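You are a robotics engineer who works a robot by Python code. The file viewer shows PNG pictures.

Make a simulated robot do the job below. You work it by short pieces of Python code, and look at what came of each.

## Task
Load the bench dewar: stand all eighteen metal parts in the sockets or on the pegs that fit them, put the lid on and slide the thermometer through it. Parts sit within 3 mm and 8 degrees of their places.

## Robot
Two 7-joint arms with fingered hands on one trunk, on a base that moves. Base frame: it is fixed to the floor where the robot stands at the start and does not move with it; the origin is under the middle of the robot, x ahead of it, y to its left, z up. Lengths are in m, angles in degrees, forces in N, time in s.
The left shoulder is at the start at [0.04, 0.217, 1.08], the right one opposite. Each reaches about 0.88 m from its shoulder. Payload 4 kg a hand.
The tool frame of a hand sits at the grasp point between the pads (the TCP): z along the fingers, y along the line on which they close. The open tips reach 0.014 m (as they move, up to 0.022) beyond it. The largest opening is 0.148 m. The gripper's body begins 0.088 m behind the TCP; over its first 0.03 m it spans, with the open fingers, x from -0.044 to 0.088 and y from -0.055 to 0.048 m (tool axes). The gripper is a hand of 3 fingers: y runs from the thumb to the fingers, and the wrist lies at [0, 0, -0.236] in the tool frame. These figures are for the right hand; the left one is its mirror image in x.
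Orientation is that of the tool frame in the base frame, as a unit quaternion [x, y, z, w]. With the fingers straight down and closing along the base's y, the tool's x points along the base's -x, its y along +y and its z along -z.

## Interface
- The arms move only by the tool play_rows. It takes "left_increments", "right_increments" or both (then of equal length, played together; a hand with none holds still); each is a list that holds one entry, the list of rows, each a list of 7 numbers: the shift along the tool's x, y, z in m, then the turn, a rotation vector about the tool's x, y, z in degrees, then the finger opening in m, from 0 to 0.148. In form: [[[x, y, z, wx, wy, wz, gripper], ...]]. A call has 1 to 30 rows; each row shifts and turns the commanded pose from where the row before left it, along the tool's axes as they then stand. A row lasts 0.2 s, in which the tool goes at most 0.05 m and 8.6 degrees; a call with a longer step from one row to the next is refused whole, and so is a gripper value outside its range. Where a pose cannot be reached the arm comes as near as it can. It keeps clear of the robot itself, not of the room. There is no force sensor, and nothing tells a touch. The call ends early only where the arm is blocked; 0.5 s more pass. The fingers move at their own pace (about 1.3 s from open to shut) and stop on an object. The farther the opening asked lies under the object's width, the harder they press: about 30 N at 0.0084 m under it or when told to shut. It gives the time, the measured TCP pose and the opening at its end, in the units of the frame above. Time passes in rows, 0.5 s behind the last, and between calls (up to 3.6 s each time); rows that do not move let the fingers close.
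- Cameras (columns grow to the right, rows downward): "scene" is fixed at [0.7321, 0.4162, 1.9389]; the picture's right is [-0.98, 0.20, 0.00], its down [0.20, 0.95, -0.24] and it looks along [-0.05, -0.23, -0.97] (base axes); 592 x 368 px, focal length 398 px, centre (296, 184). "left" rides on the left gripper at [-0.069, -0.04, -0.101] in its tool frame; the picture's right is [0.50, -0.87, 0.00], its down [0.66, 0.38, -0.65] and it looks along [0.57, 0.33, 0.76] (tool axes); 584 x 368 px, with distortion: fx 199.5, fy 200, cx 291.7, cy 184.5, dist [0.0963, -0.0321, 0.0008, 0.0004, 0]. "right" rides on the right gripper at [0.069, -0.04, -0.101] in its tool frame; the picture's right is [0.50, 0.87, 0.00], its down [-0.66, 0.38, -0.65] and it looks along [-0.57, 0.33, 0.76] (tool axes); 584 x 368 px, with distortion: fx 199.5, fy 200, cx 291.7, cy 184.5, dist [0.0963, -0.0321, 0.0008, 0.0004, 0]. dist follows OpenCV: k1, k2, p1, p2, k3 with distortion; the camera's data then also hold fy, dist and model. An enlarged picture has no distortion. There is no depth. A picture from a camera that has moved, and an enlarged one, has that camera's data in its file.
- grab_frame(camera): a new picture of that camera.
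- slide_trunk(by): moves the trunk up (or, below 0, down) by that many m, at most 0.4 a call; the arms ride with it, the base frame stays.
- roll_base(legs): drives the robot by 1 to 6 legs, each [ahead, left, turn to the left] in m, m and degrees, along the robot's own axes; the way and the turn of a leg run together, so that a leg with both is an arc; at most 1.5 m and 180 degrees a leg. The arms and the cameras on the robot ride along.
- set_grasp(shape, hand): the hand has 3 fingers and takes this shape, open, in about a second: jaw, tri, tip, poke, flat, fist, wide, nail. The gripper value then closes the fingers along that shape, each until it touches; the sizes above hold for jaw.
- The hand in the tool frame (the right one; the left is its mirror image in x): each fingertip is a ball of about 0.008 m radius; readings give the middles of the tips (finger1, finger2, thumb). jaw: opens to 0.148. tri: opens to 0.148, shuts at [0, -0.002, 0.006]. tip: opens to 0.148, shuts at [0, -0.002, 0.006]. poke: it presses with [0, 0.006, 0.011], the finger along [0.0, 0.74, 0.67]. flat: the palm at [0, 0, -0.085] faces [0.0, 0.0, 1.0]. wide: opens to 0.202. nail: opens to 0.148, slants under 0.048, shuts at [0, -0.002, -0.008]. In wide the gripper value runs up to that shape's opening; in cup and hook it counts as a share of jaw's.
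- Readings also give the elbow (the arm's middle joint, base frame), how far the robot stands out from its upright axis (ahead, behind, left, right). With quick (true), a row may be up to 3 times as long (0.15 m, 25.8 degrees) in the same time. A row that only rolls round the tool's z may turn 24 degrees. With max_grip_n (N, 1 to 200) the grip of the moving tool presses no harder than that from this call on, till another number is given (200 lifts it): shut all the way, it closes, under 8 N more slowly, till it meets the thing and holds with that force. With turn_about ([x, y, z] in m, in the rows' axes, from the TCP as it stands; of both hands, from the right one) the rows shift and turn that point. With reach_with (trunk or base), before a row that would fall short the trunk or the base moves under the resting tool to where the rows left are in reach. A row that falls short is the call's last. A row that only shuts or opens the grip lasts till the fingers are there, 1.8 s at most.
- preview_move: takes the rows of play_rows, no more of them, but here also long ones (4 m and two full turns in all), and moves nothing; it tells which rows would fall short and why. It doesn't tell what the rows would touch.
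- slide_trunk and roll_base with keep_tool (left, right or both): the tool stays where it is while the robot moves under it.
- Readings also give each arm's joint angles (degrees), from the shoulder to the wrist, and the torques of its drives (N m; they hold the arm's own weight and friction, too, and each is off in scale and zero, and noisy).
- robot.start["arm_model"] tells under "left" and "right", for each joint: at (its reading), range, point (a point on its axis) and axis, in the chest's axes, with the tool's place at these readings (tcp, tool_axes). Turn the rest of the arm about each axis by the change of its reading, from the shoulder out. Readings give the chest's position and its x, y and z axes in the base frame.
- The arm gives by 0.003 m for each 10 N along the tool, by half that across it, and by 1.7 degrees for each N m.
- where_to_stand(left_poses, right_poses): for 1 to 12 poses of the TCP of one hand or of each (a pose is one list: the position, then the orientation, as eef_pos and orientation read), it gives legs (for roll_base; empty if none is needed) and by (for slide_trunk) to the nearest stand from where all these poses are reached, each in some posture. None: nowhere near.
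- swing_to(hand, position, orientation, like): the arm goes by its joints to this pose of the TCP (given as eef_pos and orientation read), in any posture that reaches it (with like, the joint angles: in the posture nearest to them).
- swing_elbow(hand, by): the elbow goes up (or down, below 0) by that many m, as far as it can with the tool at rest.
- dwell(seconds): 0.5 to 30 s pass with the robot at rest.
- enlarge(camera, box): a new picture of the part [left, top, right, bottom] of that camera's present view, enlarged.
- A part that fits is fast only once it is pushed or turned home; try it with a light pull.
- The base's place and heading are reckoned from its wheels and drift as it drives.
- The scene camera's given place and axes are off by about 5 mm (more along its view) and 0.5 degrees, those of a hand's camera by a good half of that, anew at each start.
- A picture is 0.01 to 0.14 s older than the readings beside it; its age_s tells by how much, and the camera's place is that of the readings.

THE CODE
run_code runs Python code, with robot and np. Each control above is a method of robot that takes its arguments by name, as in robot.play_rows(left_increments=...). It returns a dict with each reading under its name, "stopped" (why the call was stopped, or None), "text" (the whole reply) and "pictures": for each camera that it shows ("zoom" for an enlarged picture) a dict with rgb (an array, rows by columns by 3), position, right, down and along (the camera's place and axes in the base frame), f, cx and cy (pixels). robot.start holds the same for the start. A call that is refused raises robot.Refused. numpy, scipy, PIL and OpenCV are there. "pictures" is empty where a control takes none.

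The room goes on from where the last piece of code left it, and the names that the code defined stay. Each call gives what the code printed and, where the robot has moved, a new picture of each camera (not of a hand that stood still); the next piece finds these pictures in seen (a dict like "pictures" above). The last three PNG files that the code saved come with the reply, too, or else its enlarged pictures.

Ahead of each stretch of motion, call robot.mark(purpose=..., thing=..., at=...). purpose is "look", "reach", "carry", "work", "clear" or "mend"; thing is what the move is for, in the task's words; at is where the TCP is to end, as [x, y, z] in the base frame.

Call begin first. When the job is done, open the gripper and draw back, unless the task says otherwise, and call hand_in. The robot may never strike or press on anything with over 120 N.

Request:
begin()

```text
The code runs in /workdir/runs/start0.
clock: 0.0
left_eef_pos: [0.3364, 0.3031, 1.161]
left_orientation: [0.0, 1.0, -0.001, 0.0]
left_grip_width: 0.148
left_shape: jaw
left_fingertips: [[-0.0712, 0.0415, 0.0062], [0.0708, 0.0409, 0.0053], [0.0006, -0.0824, 0.0054]]
left_joint angles: [-4.7, 140.4, 29.7, 106.1, -72.4, 111.0, -92.9]
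left_joint torques: [7.16, 8.8, 4.1, -5.13, -0.05, -0.04, -0.06]
left_elbow: [0.0908, 0.44, 1.3689]
right_eef_pos: [0.3821, -0.0076, 1.163]
right_orientation: [0.001, 1.0, 0.001, -0.001]
right_grip_width: 0.1479
right_shape: jaw
right_fingertips: [[0.071, 0.041, 0.0071], [-0.071, 0.0409, 0.0056], [-0.0005, -0.0826, 0.0061]]
right_joint angles: [126.4, 12.3, -79.2, 87.4, -105.5, 137.1, 122.6]
right_joint torques: [14.65, 2.31, 5.45, -2.98, 0.15, 0.06, 0.07]
right_elbow: [0.3295, -0.2648, 1.3]
trunk travel left (down, up): [-0.25, 0.256]
robot x, y, heading: [-0.0013, -0.0002, -0.1]
stands out: [0.466, 0.276, 0.52, 0.33]
chest position: [0.0043, 0.0005, 1.0786]
chest axes: [[1.0, 0.0, -0.0034], [0.0, 1.0, -0.0012], [0.0034, 0.0012, 1.0]]
at 0 s; pictures: scene, right, left
```

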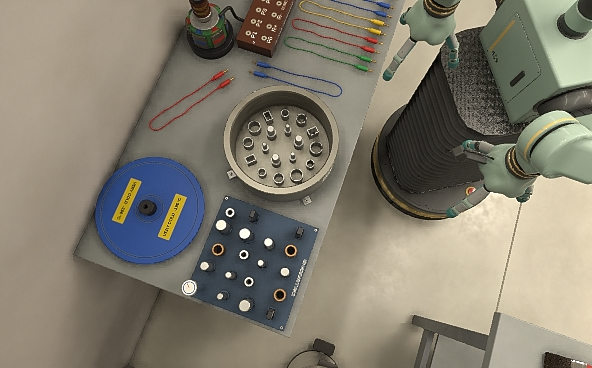

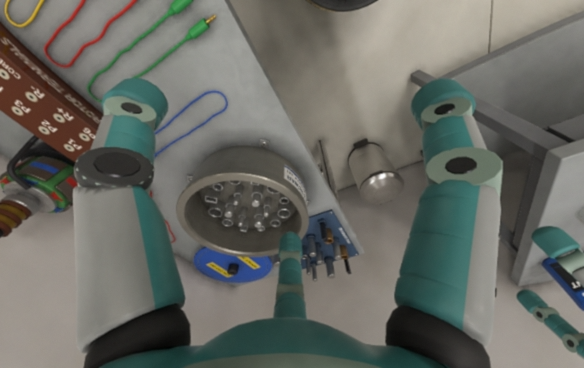

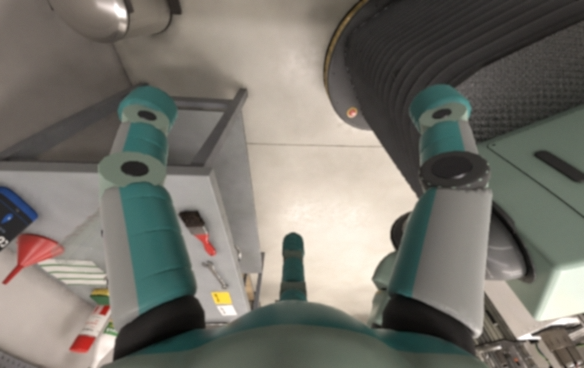

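```python
import json
print(robot.start.keys())
for k,v in robot.start.items():
    if k not in('pictures','text'): print(k, v)
for c,p in robot.start['pictures'].items():
    print(c,{k:v for k,v in p.items() if k!='rgb'})
from PIL import Image
def save(p,name,s=1):
    im=Image.fromarray(p['rgb'])
    if s!=1: im=im.resize((int(im.width*s),int(im.height*s)),Image.LANCZOS)
    im.save(name)
r=robot.enlarge(camera='scene',box=[215,80,345,210]); zd=r['pictures']['zoom']; save(zd,'a.png')
print({k:v for k,v in zd.items() if k!='rgb'}, zd['rgb'].shape)
r=robot.enlarge(camera='scene',box=[175,190,325,340]); zt=r['pictures']['zoom']; save(zt,'b.png')
print({k:v for k,v in zt.items() if k!='rgb'}, zt['rgb'].shape)
r=robot.enlarge(camera='scene',box=[85,145,215,275]); zl=r['pictures']['zoom']; save(zl,'c.png')
```

```text
dict_keys(['stopped', 'text', 'clock', 'left_eef_pos', 'left_orientation', 'left_grip_width', 'left_shape', 'left_fingertips', 'left_joint angles', 'left_joint torques', 'left_elbow', 'right_eef_pos', 'right_orientation', 'right_grip_width', 'right_shape', 'right_fingertips', 'right_joint angles', 'right_joint torques', 'right_elbow', 'trunk travel left (down, up)', 'robot x, y, heading', 'stands out', 'chest position', 'chest axes', 'pictures', 'arm_model'])
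stopped None
clock 0.0
left_eef_pos [0.3364, 0.3031, 1.161]
left_orientation [0.0, 1.0, -0.001, 0.0]
left_grip_width 0.148
left_shape jaw
left_fingertips [[-0.0712, 0.0415, 0.0062], [0.0708, 0.0409, 0.0053], [0.0006, -0.0824, 0.0054]]
left_joint angles [-4.7, 140.4, 29.7, 106.1, -72.4, 111.0, -92.9]
left_joint torques [7.16, 8.8, 4.1, -5.13, -0.05, -0.04, -0.06]
left_elbow [0.0908, 0.44, 1.3689]
right_eef_pos [0.3821, -0.0076, 1.163]
right_orientation [0.001, 1.0, 0.001, -0.001]
right_grip_width 0.1479
right_shape jaw
right_fingertips [[0.071, 0.041, 0.0071], [-0.071, 0.0409, 0.0056], [-0.0005, -0.0826, 0.0061]]
right_joint angles [126.4, 12.3, -79.2, 87.4, -105.5, 137.1, 122.6]
right_joint torques [14.65, 2.31, 5.45, -2.98, 0.15, 0.06, 0.07]
right_elbow [0.3295, -0.2648, 1.3]
trunk travel left (down, up) [-0.25, 0.256]
robot x, y, heading [-0.0013, -0.0002, -0.1]
stands out [0.466, 0.276, 0.52, 0.33]
chest position [0.0043, 0.0005, 1.0786]
chest axes [[1.0, 0.0, -0.0034], [0.0, 1.0, -0.0012], [0.0034, 0.0012, 1.0]]
arm_model {'left': {'at': [-4.68, 140.4, 29.68, 106.14, -72.44, 110.96, -92.95], 'range': [[-66.0, 170.0], [-23.0, 147.0], [-147.0, 147.0], [2.0, 144.0], [-164.0, 164.0], [-164.0, 164.0], [-172.0, 172.0]], 'point': [[0.0363, 0.1451, 0.0011], [0.0363, 0.2153, 0.0012], [0.0429, 0.285, 0.0854], [0.0851, 0.4363, 0.2894], [0.1688, 0.4032, 0.3157], [0.3273, 0.3005, 0.32], [0.3277, 0.3005, 0.265]], 'axis': [[0.0, -1.0, -0.0012], [0.9969, 0.0001, -0.0781], [-0.0602, -0.6366, -0.7689], [0.4504, 0.6701, -0.59], [-0.839, 0.5437, -0.0229], [-0.0498, 0.8642, 0.5008], [-0.0065, -0.001, 1.0]], 'slides': [False, False, False, False, False, False, False], 'tcp': [0.3288, 0.3007, 0.0844], 'tool_axes': [[-1.0, -0.0023, -0.0065], [-0.0023, 1.0, 0.001], [0.0065, 0.001, -1.0]]}, 'right':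 {'at': [126.36, 12.31, -79.23, 87.38, -105.46, 137.08, 122.63], 'range': [[-66.0, 170.0], [-23.0, 147.0], [-147.0, 147.0], [2.0, 144.0], [-164.0, 164.0], [-164.0, 164.0], [-172.0, 172.0]], 'point': [[0.0363, -0.1477, 0.0008], [0.0363, -0.2178, 0.0007], [0.1223, -0.2413, 0.0644], [0.3247, -0.2671, 0.2214], [0.3564, -0.1905, 0.2654], [0.3739, -0.0113, 0.3225], [0.3742, -0.0112, 0.2675]], 'axis': [[0.0, -1.0, -0.0012], [0.5956, 0.001, -0.8033], [0.7848, -0.2139, 0.5816], [-0.6171, -0.1835, 0.7652], [0.0928, 0.9487, 0.3023], [-0.4633, 0.7318, -0.4998], [0.0042, 0.0032, -1.0]], 'slides': [False, False, False, False, False, False, False], 'tcp': [0.3749, -0.0106, 0.0868], 'tool_axes': [[-1.0, 0.0021, -0.0042], [0.0021, 1.0, 0.0032], [0.0042, 0.0032, -1.0]]}}
scene {'position': array([0.7321, 0.4162, 1.9389]), 'right': array([-0.9791,  0.2033,  0.    ]), 'down': array([ 0.1974,  0.9507, -0.2391]), 'along': array([-0.0486, -0.2341, -0.971 ]), 'f': 397.9, 'cx': 296.0, 'cy': 184.0, 'age_s': 0.024}
right {'position': array([ 0.3138, -0.0473,  1.2646]), 'right': array([-0.4986,  0.8669,  0.0027]), 'down': array([0.6578, 0.3763, 0.6524]), 'along': array([ 0.5646,  0.3271, -0.7578]), 'f': 199.5, 'cx': 291.7, 'cy': 184.5, 'fy': 200.0, 'dist': array([ 0.0963, -0.0321,  0.0008,  0.0004,  0.    ]), 'model': 'radial', 'age_s': 0.039}
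left {'position': array([0.4075, 0.264 , 1.2621]), 'right': array([-0.4981, -0.8671,  0.0009]), 'down': array([-0.6571,  0.3782,  0.6521]), 'along': array([-0.5658,  0.3242, -0.7582]), 'f': 199.5, 'cx': 291.7, 'cy': 184.5, 'fy': 200.0, 'dist': array([ 0.0963, -0.0321,  0.0008,  0.0004,  0.    ]), 'model': 'radial', 'age_s': 0.029}
{'position': array([0.7321, 0.4162, 1.9389]), 'right': array([-0.9791,  0.2033,  0.    ]), 'down': array([ 0.1974,  0.9507, -0.2391]), 'along': array([-0.0486, -0.2341, -0.971 ]), 'f': 1126.5, 'cx': 341.3, 'cy': 294.4, 'age_s': 0.024} (368, 592, 3)
{'position': array([0.7321, 0.4162, 1.9389]), 'right': array([-0.9791,  0.2033,  0.    ]), 'down': array([ 0.1974,  0.9507, -0.2391]), 'along': array([-0.0486, -0.2341, -0.971 ]), 'f': 976.3, 'cx': 408.9, 'cy': -14.7, 'age_s': 0.024} (368, 592, 3)
at 0 s; pictures: a.png, b.png, c.png
```

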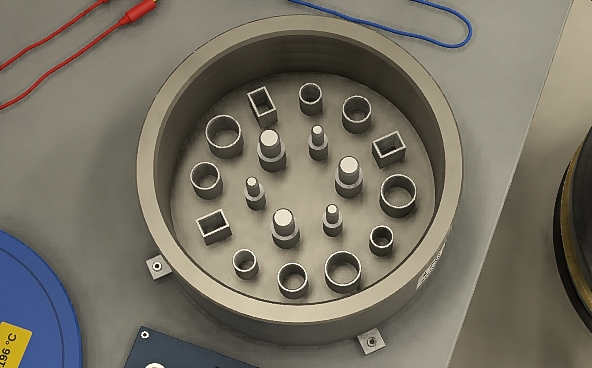

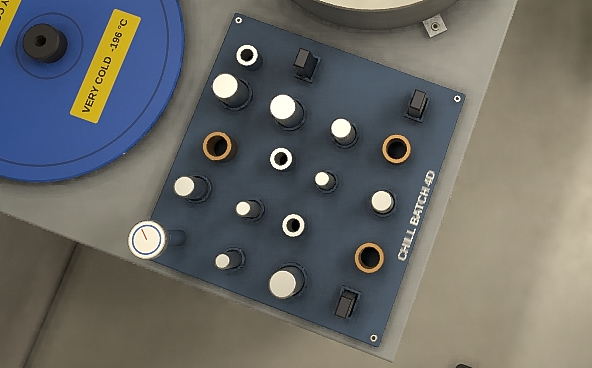

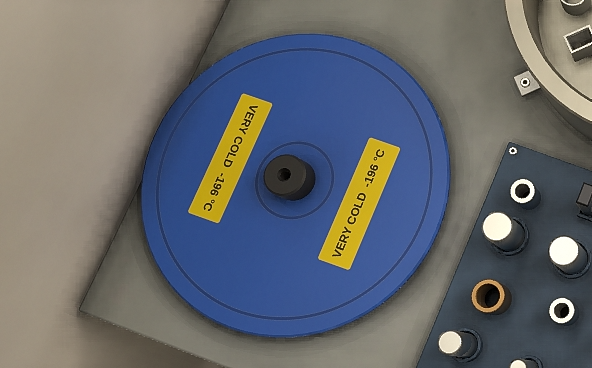

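```python
import cv2
SC=robot.start['pictures']['scene']
def mosaic(cam,box,Z=6,base=None):
    l,t,r,b=box
    P=robot.grab_frame(camera=cam)['pictures'][cam] if base is None else base
    W=int((r-l)*Z);H=int((b-t)*Z)
    out=np.zeros((H,W,3),np.float32);wt=np.zeros((H,W),np.float32)
    f0=P['f'];cx0=P['cx'];cy0=P['cy']
    bw,bh=98,60
    nx=int(np.ceil((r-l-bw)/(bw-8)))+1; ny=int(np.ceil((b-t-bh)/(bh-8)))+1
    for x in (np.linspace(l,r-bw,nx) if nx>1 else [l]):
        for y in (np.linspace(t,b-bh,ny) if ny>1 else [t]):
            z=robot.enlarge(camera=cam,box=[int(x),int(y),int(x)+bw,int(y)+bh])['pictures']['zoom']
            # out px (u,v) -> normalized
            u,v=np.meshgrid(np.arange(W),np.arange(H))
            xn=(u/Z+l-cx0)/f0; yn=(v/Z+t-cy0)/f0
            mx=(xn*z['f']+z['cx']).astype(np.float32); my=(yn*z['f']+z['cy']).astype(np.float32)
            im=cv2.remap(z['rgb'],mx,my,cv2.INTER_LINEAR)
            w=np.clip(np.minimum(np.minimum(mx,z['rgb'].shape[1]-1-mx),np.minimum(my,z['rgb'].shape[0]-1-my)),0,20)
            out+=im*w[...,None];wt+=w
    out=(out/np.maximum(wt,1e-6)[...,None]).astype(np.uint8)
    return dict(rgb=out,position=P['position'],right=P['right'],down=P['down'],along=P['along'],f=f0*Z,cx=(cx0-l)*Z,cy=(cy0-t)*Z)
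MD=mosaic('scene',[215,80,345,210],base=SC); save(MD,'a.png',1.5)
MT=mosaic('scene',[175,190,325,340],base=SC); save(MT,'b.png',1.3)
```

```text
at 0 s; pictures: a.png, b.png
```

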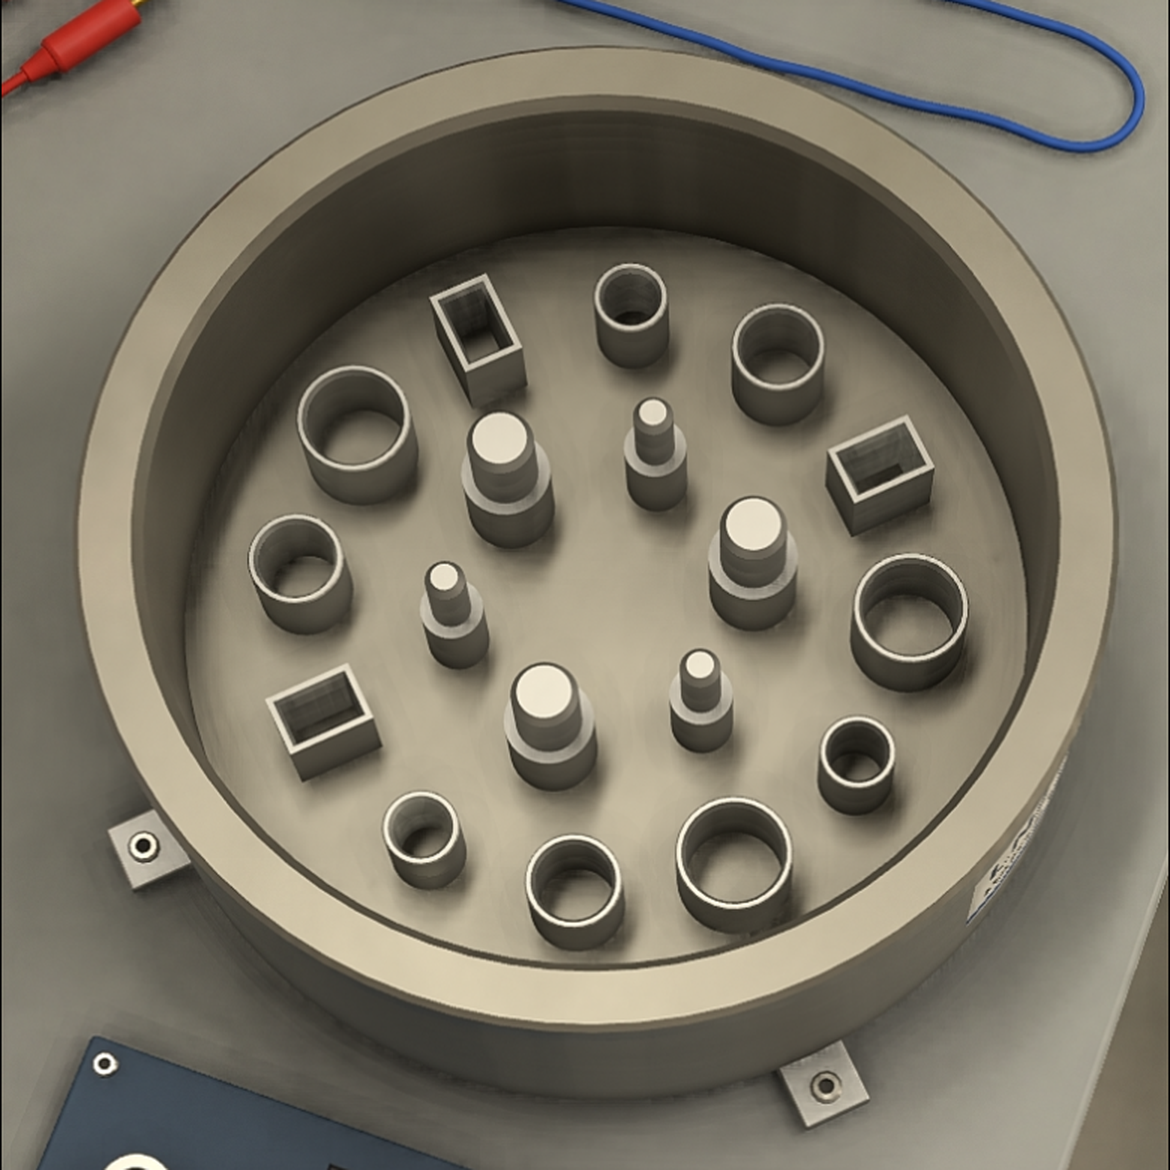

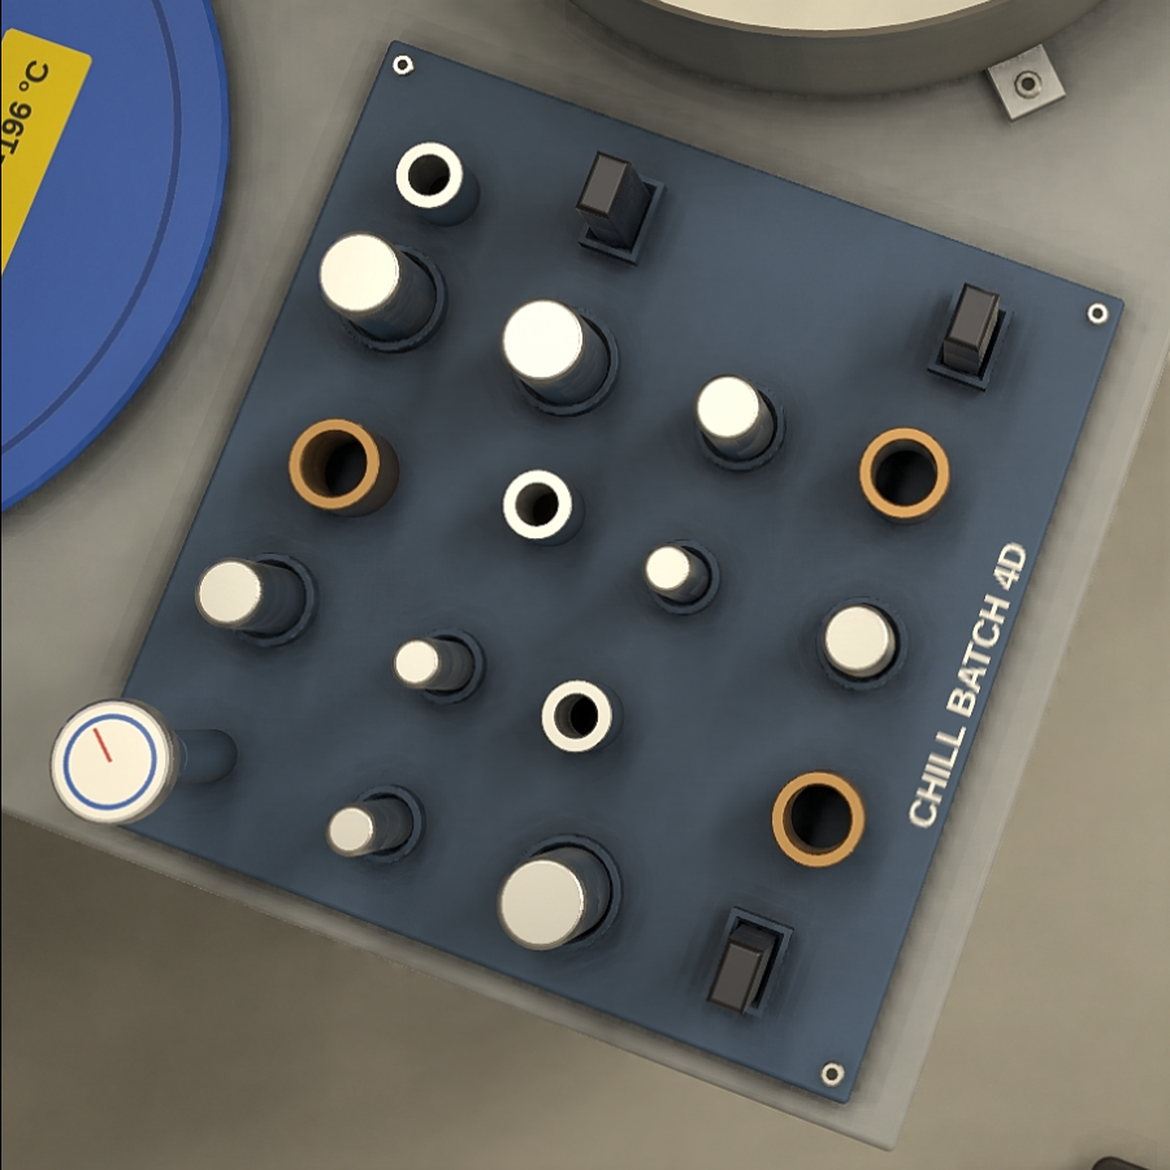

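```python
z1=robot.enlarge(camera='right',box=[170,135,320,265])['pictures']['zoom']; save(z1,'a.png',2)
z2=robot.enlarge(camera='right',box=[280,200,378,290])['pictures']['zoom']; save(z2,'b.png',2)
z3=robot.enlarge(camera='right',box=[185,230,283,291])['pictures']['zoom']; save(z3,'c.png',2)
for z in (z1,z2,z3): print({k:v for k,v in z.items() if k!='rgb'})
```

```text
{'position': array([ 0.3138, -0.0473,  1.2646]), 'right': array([-0.4986,  0.8669,  0.0027]), 'down': array([0.6578, 0.3763, 0.6524]), 'along': array([ 0.5646,  0.3271, -0.7578]), 'f': 580.5, 'cx': 422.8, 'cy': 142.5, 'age_s': 0.039}
{'position': array([ 0.3138, -0.0473,  1.2646]), 'right': array([-0.4986,  0.8669,  0.0027]), 'down': array([0.6578, 0.3763, 0.6524]), 'along': array([ 0.5646,  0.3271, -0.7578]), 'f': 848.3, 'cx': 136.5, 'cy': -64.6, 'age_s': 0.039}
{'position': array([ 0.3138, -0.0473,  1.2646]), 'right': array([-0.4986,  0.8669,  0.0027]), 'down': array([0.6578, 0.3763, 0.6524]), 'along': array([ 0.5646,  0.3271, -0.7578]), 'f': 1222.2, 'cx': 636.1, 'cy': -266.5, 'age_s': 0.039}
at 0 s; pictures: a.png, b.png, c.png
```

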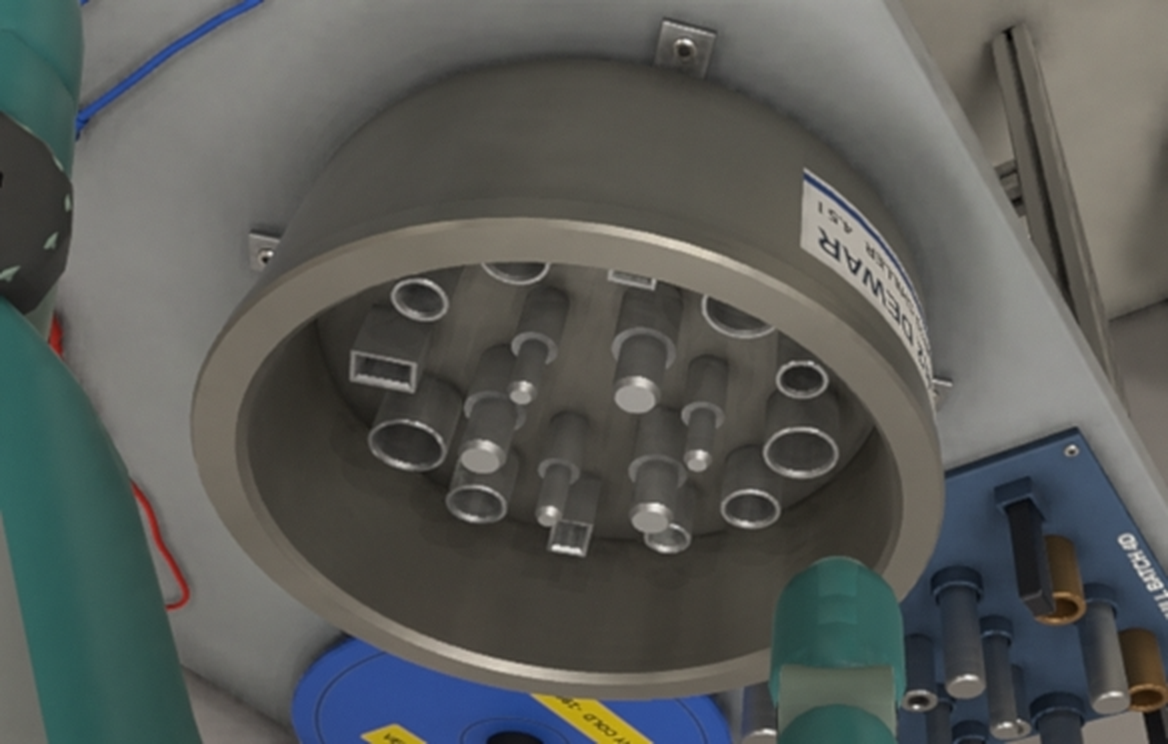

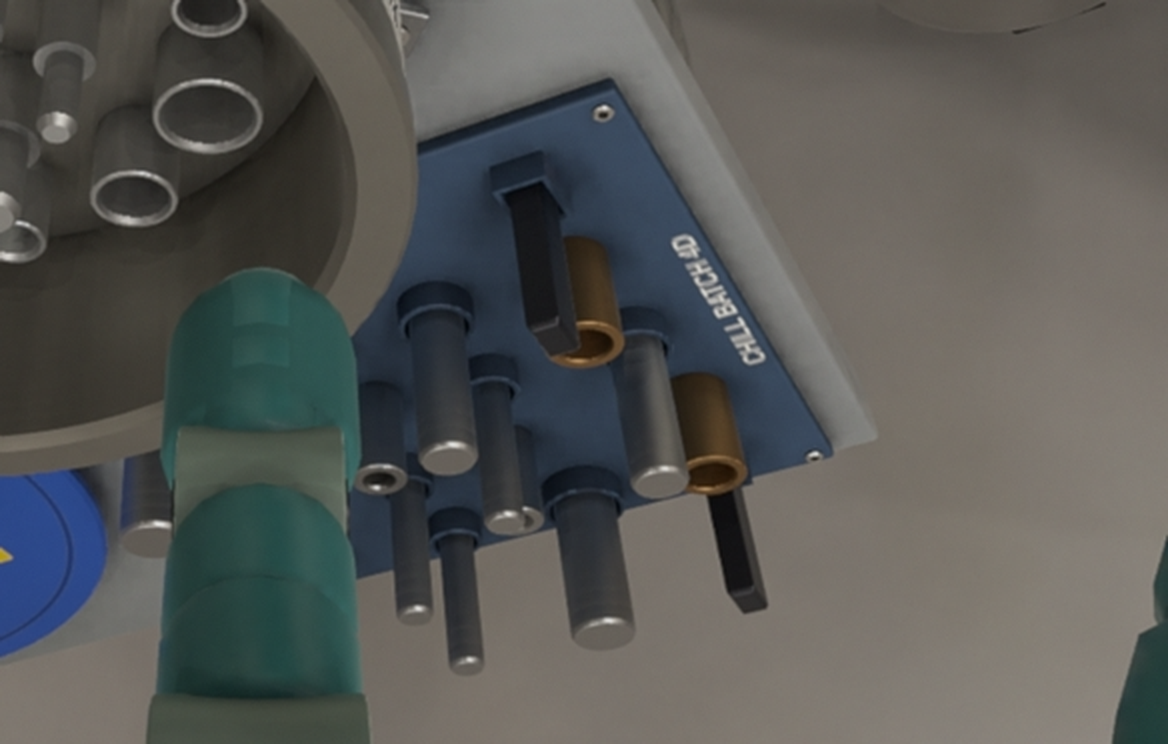

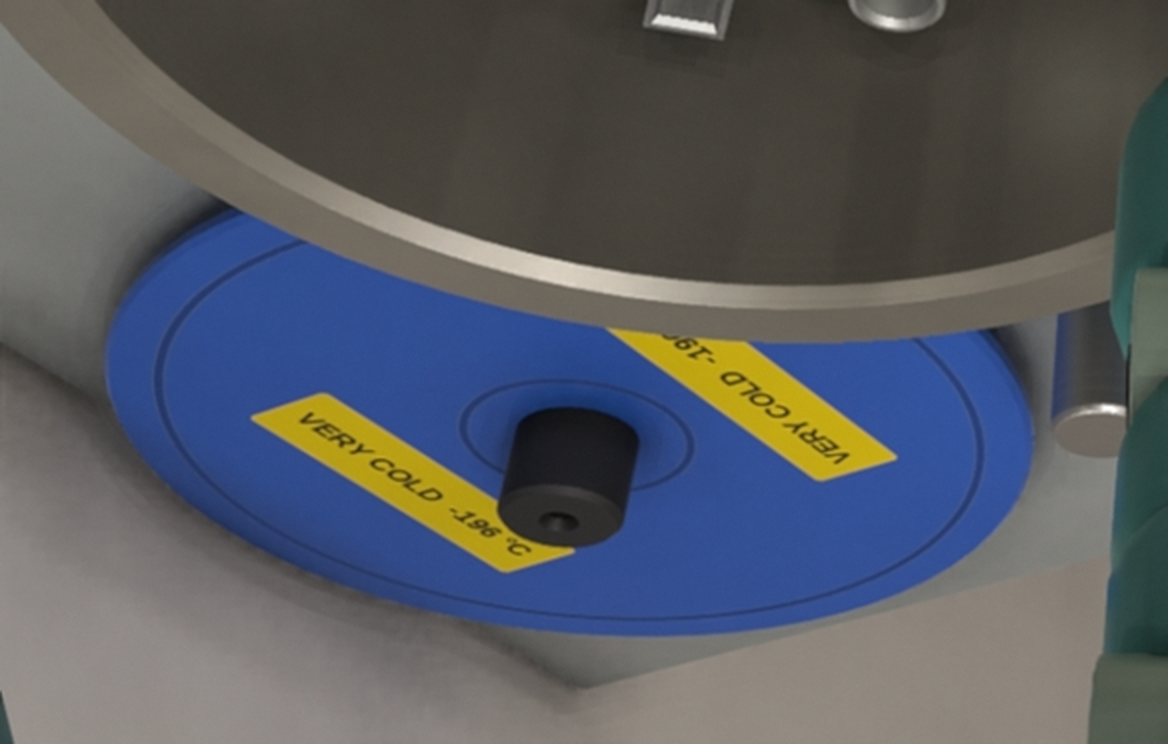

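```python
def ray(P,u,v):
    d=np.array(P['along'])+np.array(P['right'])*(u-P['cx'])/P['f']+np.array(P['down'])*(v-P['cy'])/P.get('fy',P['f'])
    return np.array(P['position']),d/np.linalg.norm(d)
def tri(obs):
    A=np.zeros((3,3));b=np.zeros(3);R=[]
    for P,u,v in obs:
        o,d=ray(P,u,v);M=np.eye(3)-np.outer(d,d);A+=M;b+=M@o;R.append((o,M))
    x=np.linalg.solve(A,b)
    return x,[np.linalg.norm(M@(x-o)) for o,M in R]
def onz(P,u,v,z):
    o,d=ray(P,u,v);return o+d*(z-o[2])/d[2]
def proj(P,X):
    X=np.atleast_2d(X)-np.array(P['position'])
    z=X@np.array(P['along'])
    return np.stack([P['cx']+P['f']*(X@np.array(P['right']))/z,P['cy']+P.get('fy',P['f'])*(X@np.array(P['down']))/z],1)
np.set_printoptions(precision=4,suppress=True,linewidth=160)
c1={'PB1':((753,523),(636,394)),'PB2':((500,438),(482,455)),'PB3':((544,690),(650,517)),'PS1':((653,412),(521,393)),'PS2':((700,664),(697,462)),'PS3':((445,576),(547,517)),
'Ss1':((631,296),(420,299)),'Sl1':((354,416),(408,441)),'Sm1':((296,557),(475,501)),'Ss2':((421,830),(667,538)),'Sm2':((574,881),(750,508)),'Sl2':((734,851),(800,452)),'Ss3':((857,750),(802,379)),'R1':((476,322),(384,370)),'R2':((320,710),(569,537))}
for k,(a,b) in c1.items():
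    print(k,*tri([(MD,a[0]/1.5,a[1]/1.5),(z1,b[0]/2,b[1]/2)]))
c2={'screw1':((1097,313),(602,113)),'screw2':((832,1073),(813,457)),'bar':((975,314),(553,337)),'bar2':((737,981),(750,602)),'brass1':((904,473),(586,343)),'brass2':((818,818),(712,474)),'med':((727,406),(447,457)),'med2':((859,640),(659,481)),'small':((667,569),(504,522)),'small2':((416,663),(413,615)),'small3':((350,830),(466,664)),'big':((541,904),(603,633)),'sl':((537,504),(381,479)),'tblcorner':((893,1150),(877,437))}
for k,(a,b) in c2.items():
    print(k,*tri([(MT,a[0]/1.3,a[1]/1.3),(z2,b[0]/2,b[1]/2)]))
print('knob',tri([(zl,284,174),(z3,557/2,520/2)]))
print('corner',tri([(zl,79,311),(z3,583/2,688/2)]))
print('big',tri([(MT,359/1.3,272/1.3),(z3,1091/2,433/2)]),tri([(MT,542/1.3,339/1.3),(z3,1091/2,433/2)]))
```

```text
PB1 [0.65   0.0509 0.9363] [np.float64(0.00157608827631298), np.float64(0.0015760882763128812)]
PB2 [0.7183 0.0088 0.9354] [np.float64(0.0014628225072512986), np.float64(0.0014628225072513357)]
PB3 [0.7209 0.0885 0.9355] [np.float64(0.0020917065349039077), np.float64(0.0020917065349038296)]
PS1 [0.6721 0.0103 0.9367] [np.float64(0.0016952863015163903), np.float64(0.0016952863015163207)]
PS2 [0.6747 0.0904 0.9369] [np.float64(0.002191116639723769), np.float64(0.0021911166397238914)]
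PS3 [0.7428 0.048  0.9364] [np.float64(0.0021424755710118698), np.float64(0.0021424755710117835)]
Ss1 [ 0.6694 -0.0394  0.9099] [np.float64(0.0015875740647261474), np.float64(0.001587574064726174)]
Sl1 [ 0.7605 -0.0189  0.9071] [np.float64(0.001517936574071844), np.float64(0.0015179365740718967)]
Sm1 [0.7863 0.022  0.9073] [np.float64(0.0022707933177452872), np.float64(0.0022707933177453362)]
Ss2 [0.7654 0.1144 0.9081] [np.float64(0.0029640083081207145), np.float64(0.0029640083081206576)]
Sm2 [0.7238 0.1394 0.9083] [np.float64(0.0028348706240382444), np.float64(0.0028348706240380137)]
Sl2 [0.6753 0.1405 0.909 ] [np.float64(0.002627699511155155), np.float64(0.0026276995111552317)]
Ss3 [0.6326 0.1178 0.9097] [np.float64(0.0021717355835180786), np.float64(0.0021717355835181636)]
R1 [ 0.7179 -0.041   0.9092] [np.float64(0.0015580783421451395), np.float64(0.0015580783421451905)]
R2 [0.7881 0.0715 0.9087] [np.float64(0.002844789856172864), np.float64(0.00284478985617298)]
screw1 [0.6545 0.2906 0.8587] [np.float64(0.003544376770513766), np.float64(0.0035443767705140247)]
screw2 [0.7949 0.5169 0.8579] [np.float64(0.004766127506603146), np.float64(0.00476612750660317)]
bar [0.6986 0.2904 0.9267] [np.float64(0.003636068176440112), np.float64(0.0036360681764400775)]
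bar2 [0.8146 0.4778 0.9257] [np.float64(0.004609473230385956), np.float64(0.004609473230386208)]
brass1 [0.7313 0.3339 0.8958] [np.float64(0.0032784458954353657), np.float64(0.003278445895435543)]
brass2 [0.7811 0.4363 0.8959] [np.float64(0.003712700408829252), np.float64(0.0037127004088292)]
med [0.7833 0.3031 0.9253] [np.float64(0.0034794834615073144), np.float64(0.0034794834615075087)]
med2 [0.7569 0.384  0.9253] [np.float64(0.00453479986825289), np.float64(0.004534799868253054)]
small [0.8122 0.3499 0.9251] [np.float64(0.0039375531024905775), np.float64(0.003937553102490849)]
small2 [0.8961 0.3621 0.9244] [np.float64(0.004309026653796933), np.float64(0.004309026653797047)]
small3 [0.925  0.4087 0.9235] [np.float64(0.004128780127200682), np.float64(0.004128780127200903)]
big [0.8701 0.443  0.9242] [np.float64(0.004299573814742074), np.float64(0.0042995738147422425)]
sl [0.8523 0.3189 0.8958] [np.float64(0.0032746229900410253), np.float64(0.0032746229900411684)]
tblcorner [0.7804 0.5458 0.8469] [np.float64(0.004700464698438855), np.float64(0.00470046469843873)]
knob (array([1.0873, 0.1393, 0.8911]), [np.float64(0.003400073653512801), np.float64(0.0034000736535129725)])
corner (array([1.3119, 0.2188, 0.8443]), [np.float64(0.004975766664865926), np.float64(0.004975766664865643)])
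big (array([0.8936, 0.2345, 0.9256]), [np.float64(0.004495164351976483), np.float64(0.004495164351976505)]) (array([0.852 , 0.2453, 0.937 ]), [np.float64(0.03268671733268986), np.float64(0.03268671733268988)])
at 0 s; pictures: none, as the robot has not moved
```

```python
za=robot.enlarge(camera='scene',box=[350,0,592,230])['pictures']['zoom']; save(za,'a.png',2)
zb=robot.enlarge(camera='scene',box=[270,230,592,368])['pictures']['zoom']; save(zb,'b.png',2)
zc=robot.enlarge(camera='right',box=[230,0,584,230])['pictures']['zoom']; save(zc,'c.png',2)
```

```text
at 0 s; pictures: a.png, b.png, c.png
```

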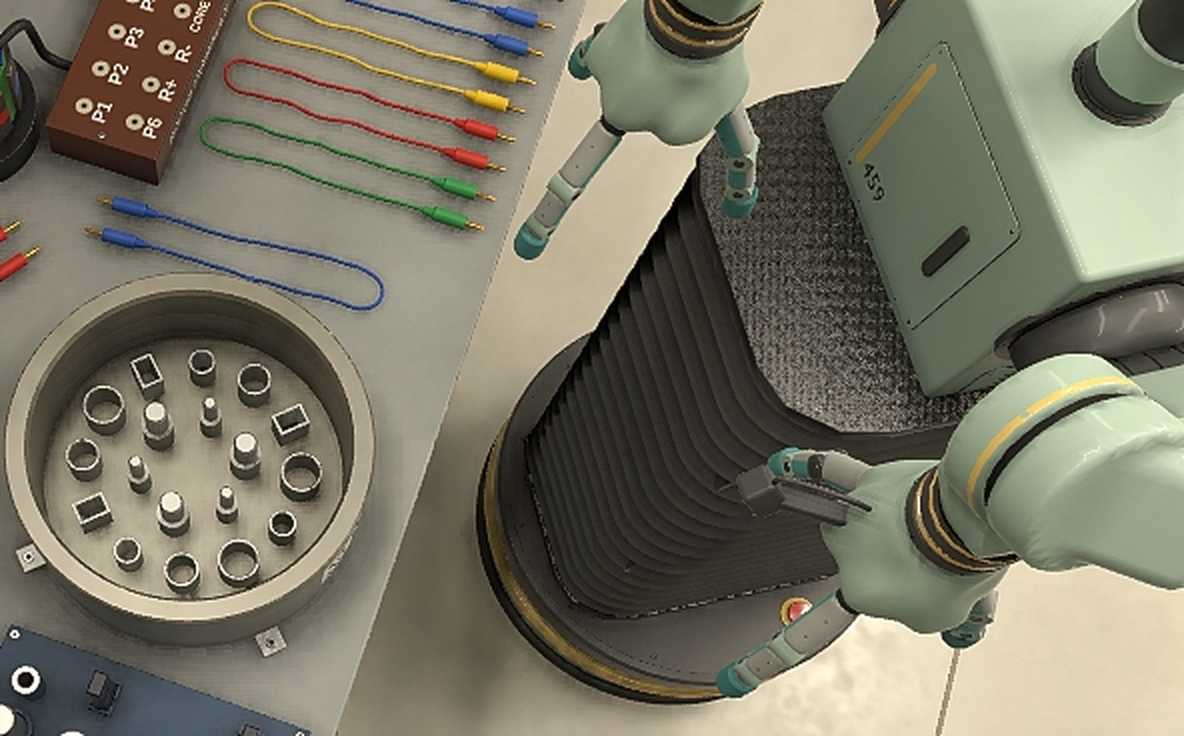

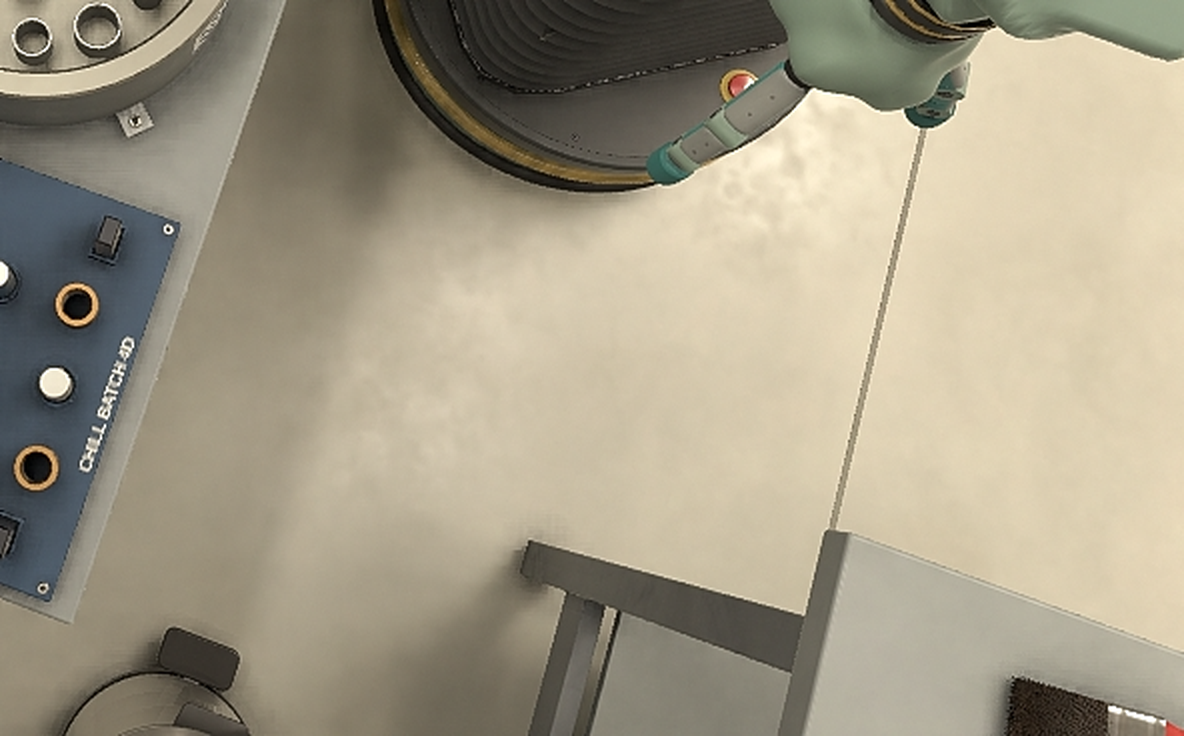

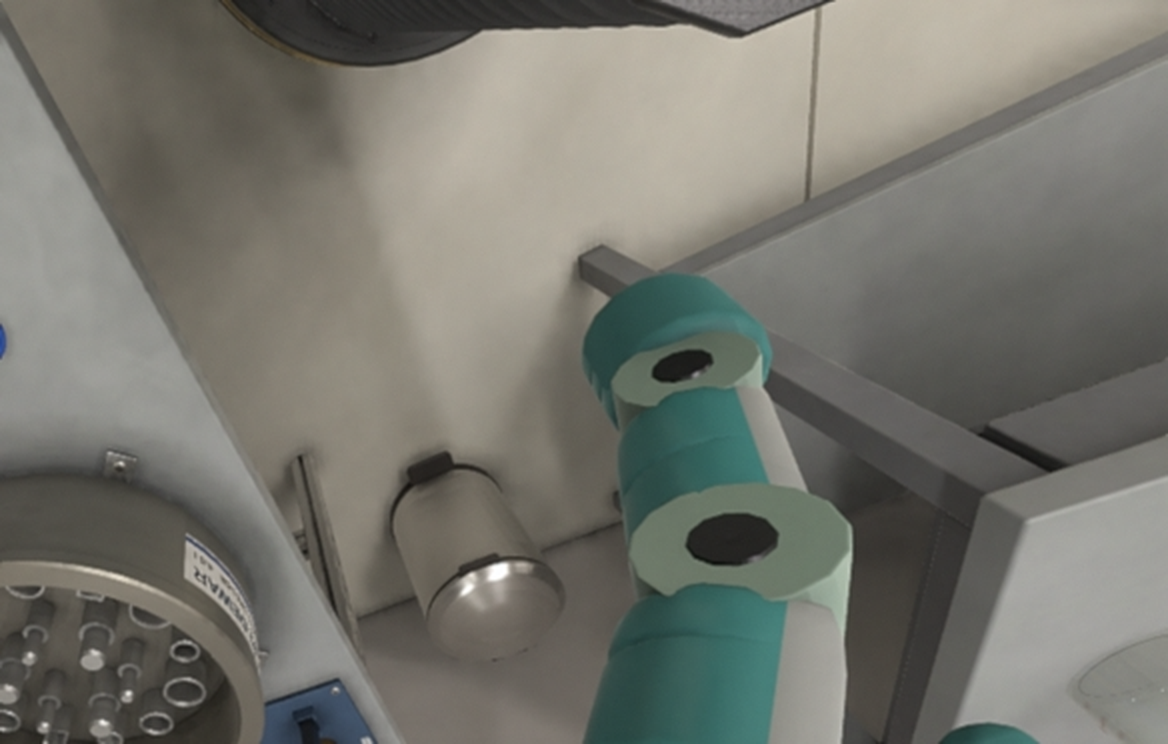

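```python
print('corner2',tri([(zb,850/2,534/2),(zc,1025/2,520/2)]))
print('leg2',onz(zb,527/2,545/2,0),onz(zb,520/2,575/2,0),onz(zc,580/2,258/2,0))
print('leg1',onz(zc,303/2,457/2,0))
print('bin',onz(zb,200/2,640/2,0.02))
for z in (0.8,0.85,0.9,0.95):
    print(z,[onz(za,u/2,v/2,z)[:2] for u,v in [(698,170),(715,130),(757,365),(790,410),(835,432),(925,395),(823,120)]])
print([onz(za,u/2,v/2,0.25)[:2] for u,v in [(525,440),(555,575),(580,605),(630,615),(830,578)]])
U=np.array([0.85,-0.527]);V=np.array([0.527,0.85])
def circ_on(P,pts,z,s=1):
    X=np.array([onz(P,u/s,v/s,z)[:2] for u,v in pts])
    A=np.c_[2*X,np.ones(len(X))];c=np.linalg.lstsq(A,(X**2).sum(1),rcond=None)[0]
    return c[:2],np.sqrt(c[2]+c[0]**2+c[1]**2)
for z in (0.96,0.97,0.98,0.99):
    print(z,circ_on(MD,[(78,540),(600,46),(1116,540),(600,1024)],z,1.5),circ_on(z1,[(193,420),(520,218),(941,490),(640,699)],z,2), circ_on(MD,[(132,540),(600,95),(1060,540),(600,969)],z,1.5))
```

```text
corner2 (array([0.2421, 0.5963, 0.8767]), [np.float64(0.005263276182276546), np.float64(0.005263276182276682)])
leg2 [0.2304 0.6771 0.    ] [0.2488 0.7099 0.    ] [0.2369 0.6717 0.    ]
leg1 [0.8033 0.4724 0.    ]
bin [0.6599 0.7    0.02  ]
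0.8 [array([ 0.1346, -0.1877]), array([ 0.1048, -0.2277]), array([0.1396, 0.0262]), array([0.1226, 0.0769]), array([0.0876, 0.107 ]), array([-0.0085,  0.0885]), array([-0.0057, -0.2165])]
0.85 [array([ 0.1609, -0.1611]), array([ 0.1323, -0.1995]), array([0.1656, 0.0433]), array([0.1494, 0.0918]), array([0.1159, 0.1205]), array([0.024 , 0.1029]), array([ 0.0267, -0.1887])]
0.9 [array([ 0.1871, -0.1346]), array([ 0.1598, -0.1712]), array([0.1916, 0.0604]), array([0.1761, 0.1067]), array([0.1442, 0.1341]), array([0.0565, 0.1173]), array([ 0.0591, -0.1609])]
0.95 [array([ 0.2133, -0.1081]), array([ 0.1874, -0.1429]), array([0.2177, 0.0775]), array([0.2029, 0.1216]), array([0.1725, 0.1477]), array([0.089 , 0.1317]), array([ 0.0915, -0.1332])]
[array([ 0.2069, -0.1196]), array([0.2169, 0.0786]), array([0.1946, 0.1263]), array([0.1318, 0.1536]), array([-0.1505,  0.1592])]
0.96 (array([0.6951, 0.0503]), np.float64(0.15022778879044216)) (array([0.7014, 0.049 ]), np.float64(0.15050270770251611)) (array([0.6955, 0.0504]), np.float64(0.13430748337673254))
0.97 (array([0.6955, 0.054 ]), np.float64(0.14869312959347913)) (array([0.6887, 0.0458]), np.float64(0.1455617127024316)) (array([0.6958, 0.0541]), np.float64(0.1329354588249176))
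0.98 (array([0.6959, 0.0578]), np.float64(0.1471584703965202)) (array([0.6759, 0.0427]), np.float64(0.14062071770235088)) (array([0.6962, 0.0578]), np.float64(0.13156343427311093))
0.99 (array([0.6963, 0.0615]), np.float64(0.14562381119956072)) (array([0.6632, 0.0395]), np.float64(0.13567972270226747)) (array([0.6966, 0.0616]), np.float64(0.13019140972129664))
at 0 s; pictures: none, as the robot has not moved
```

```python
from scipy.spatial.transform import Rotation as Rot
from scipy.optimize import least_squares
AM=robot.start['arm_model']
def fk(q,side='left',full=False):
    m=AM[side];R=np.eye(3);t=np.zeros(3);pts=[]
    for i in range(7):
        p=np.array(m['point'][i]);a=np.array(m['axis'][i]);a=a/np.linalg.norm(a)
        pts.append(R@p+t)
        Ri=Rot.from_rotvec(a*np.radians(q[i]-m['at'][i])).as_matrix()
        t=t+R@(p-Ri@p);R=R@Ri
    P=R@np.array(m['tcp'])+t;Rt=R@np.array(m['tool_axes']).T
    return (P,Rt,pts) if full else (P,Rt)
def Rz(a): return Rot.from_euler('z',a,degrees=True).as_matrix()
R0=np.diag([-1.,1,-1])
def Rdown(yaw): return Rz(yaw)@R0
def ik(P,R,q0,side='left',w=0.0005):
    rg=np.array(AM[side]['range']);q0=np.clip(q0,rg[:,0]+1e-3,rg[:,1]-1e-3)
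    def f(q):
        p,r=fk(q,side);return np.r_[(p-P),0.2*Rot.from_matrix(r@R.T).as_rotvec(),w*np.radians(q-q0)]
    s=least_squares(f,q0,bounds=(rg[:,0],rg[:,1]),max_nfev=60);return s.x,np.linalg.norm(s.fun[:6])
key={'barA':(0.6986,0.2904,0.915),'barB':(0.8146,0.4778,0.915),'small3':(0.925,0.409,0.915),'bigfar':(0.894,0.2345,0.915),'sNear':(0.61,0.07,0.94),'sRight':(0.669,-0.039,0.94),'sFar':(0.76,-0.019,0.94),'lid':(1.087,0.139,0.88),'lidup':(1.087,0.139,0.92),'therm':(0.97,0.375,1.0),'thermIn':(0.697,0.05,1.17)}
for (u,v,hr) in [(0.11,0.38,-40),(0.11,0.40,-30),(0.11,0.36,-45)]:
    b=u*U+v*V;h=hr-31.8
    sh=b+(Rz(h)@np.array([0.04,0.217,0]))[:2]
    print(u,v,hr,b,{k:round(float(np.linalg.norm(np.array(p[:2])-sh)),3) for k,p in key.items()})
qd=Rot.from_matrix(Rdown(-60)).as_quat().tolist()
r=robot.where_to_stand(left_poses=[list(p)+qd for p in key.values()]);print(r['text'])
r=robot.where_to_stand(left_poses=[list(p)+qd for k,p in key.items() if 'lid' not in k]);print(r['text'])
r=robot.where_to_stand(right_poses=[list(p)+qd for k,p in key.items()]);print(r['text'])
```

```text
0.11 0.38 -40 [0.2938 0.265 ] {'barA': 0.186, 'barB': 0.353, 'small3': 0.428, 'bigfar': 0.386, 'sNear': 0.245, 'sRight': 0.369, 'sFar': 0.4, 'lid': 0.595, 'lidup': 0.595, 'therm': 0.465, 'thermIn': 0.307}
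0.11 0.4 -30 [0.3043 0.282 ] {'barA': 0.193, 'barB': 0.326, 'small3': 0.415, 'bigfar': 0.397, 'sNear': 0.295, 'sRight': 0.418, 'sFar': 0.443, 'lid': 0.61, 'lidup': 0.61, 'therm': 0.456, 'thermIn': 0.351}
0.11 0.36 -45 [0.2832 0.248 ] {'barA': 0.198, 'barB': 0.38, 'small3': 0.447, 'bigfar': 0.391, 'sNear': 0.217, 'sRight': 0.34, 'sFar': 0.378, 'lid': 0.596, 'lidup': 0.596, 'therm': 0.481, 'thermIn': 0.284}
legs: None
by: None
legs: [[0.225, 0.225, 0.0], [0.0, 0.0, -60.0]]
by: 0.1
legs: None
by: None
at 0 s; pictures: scene
```

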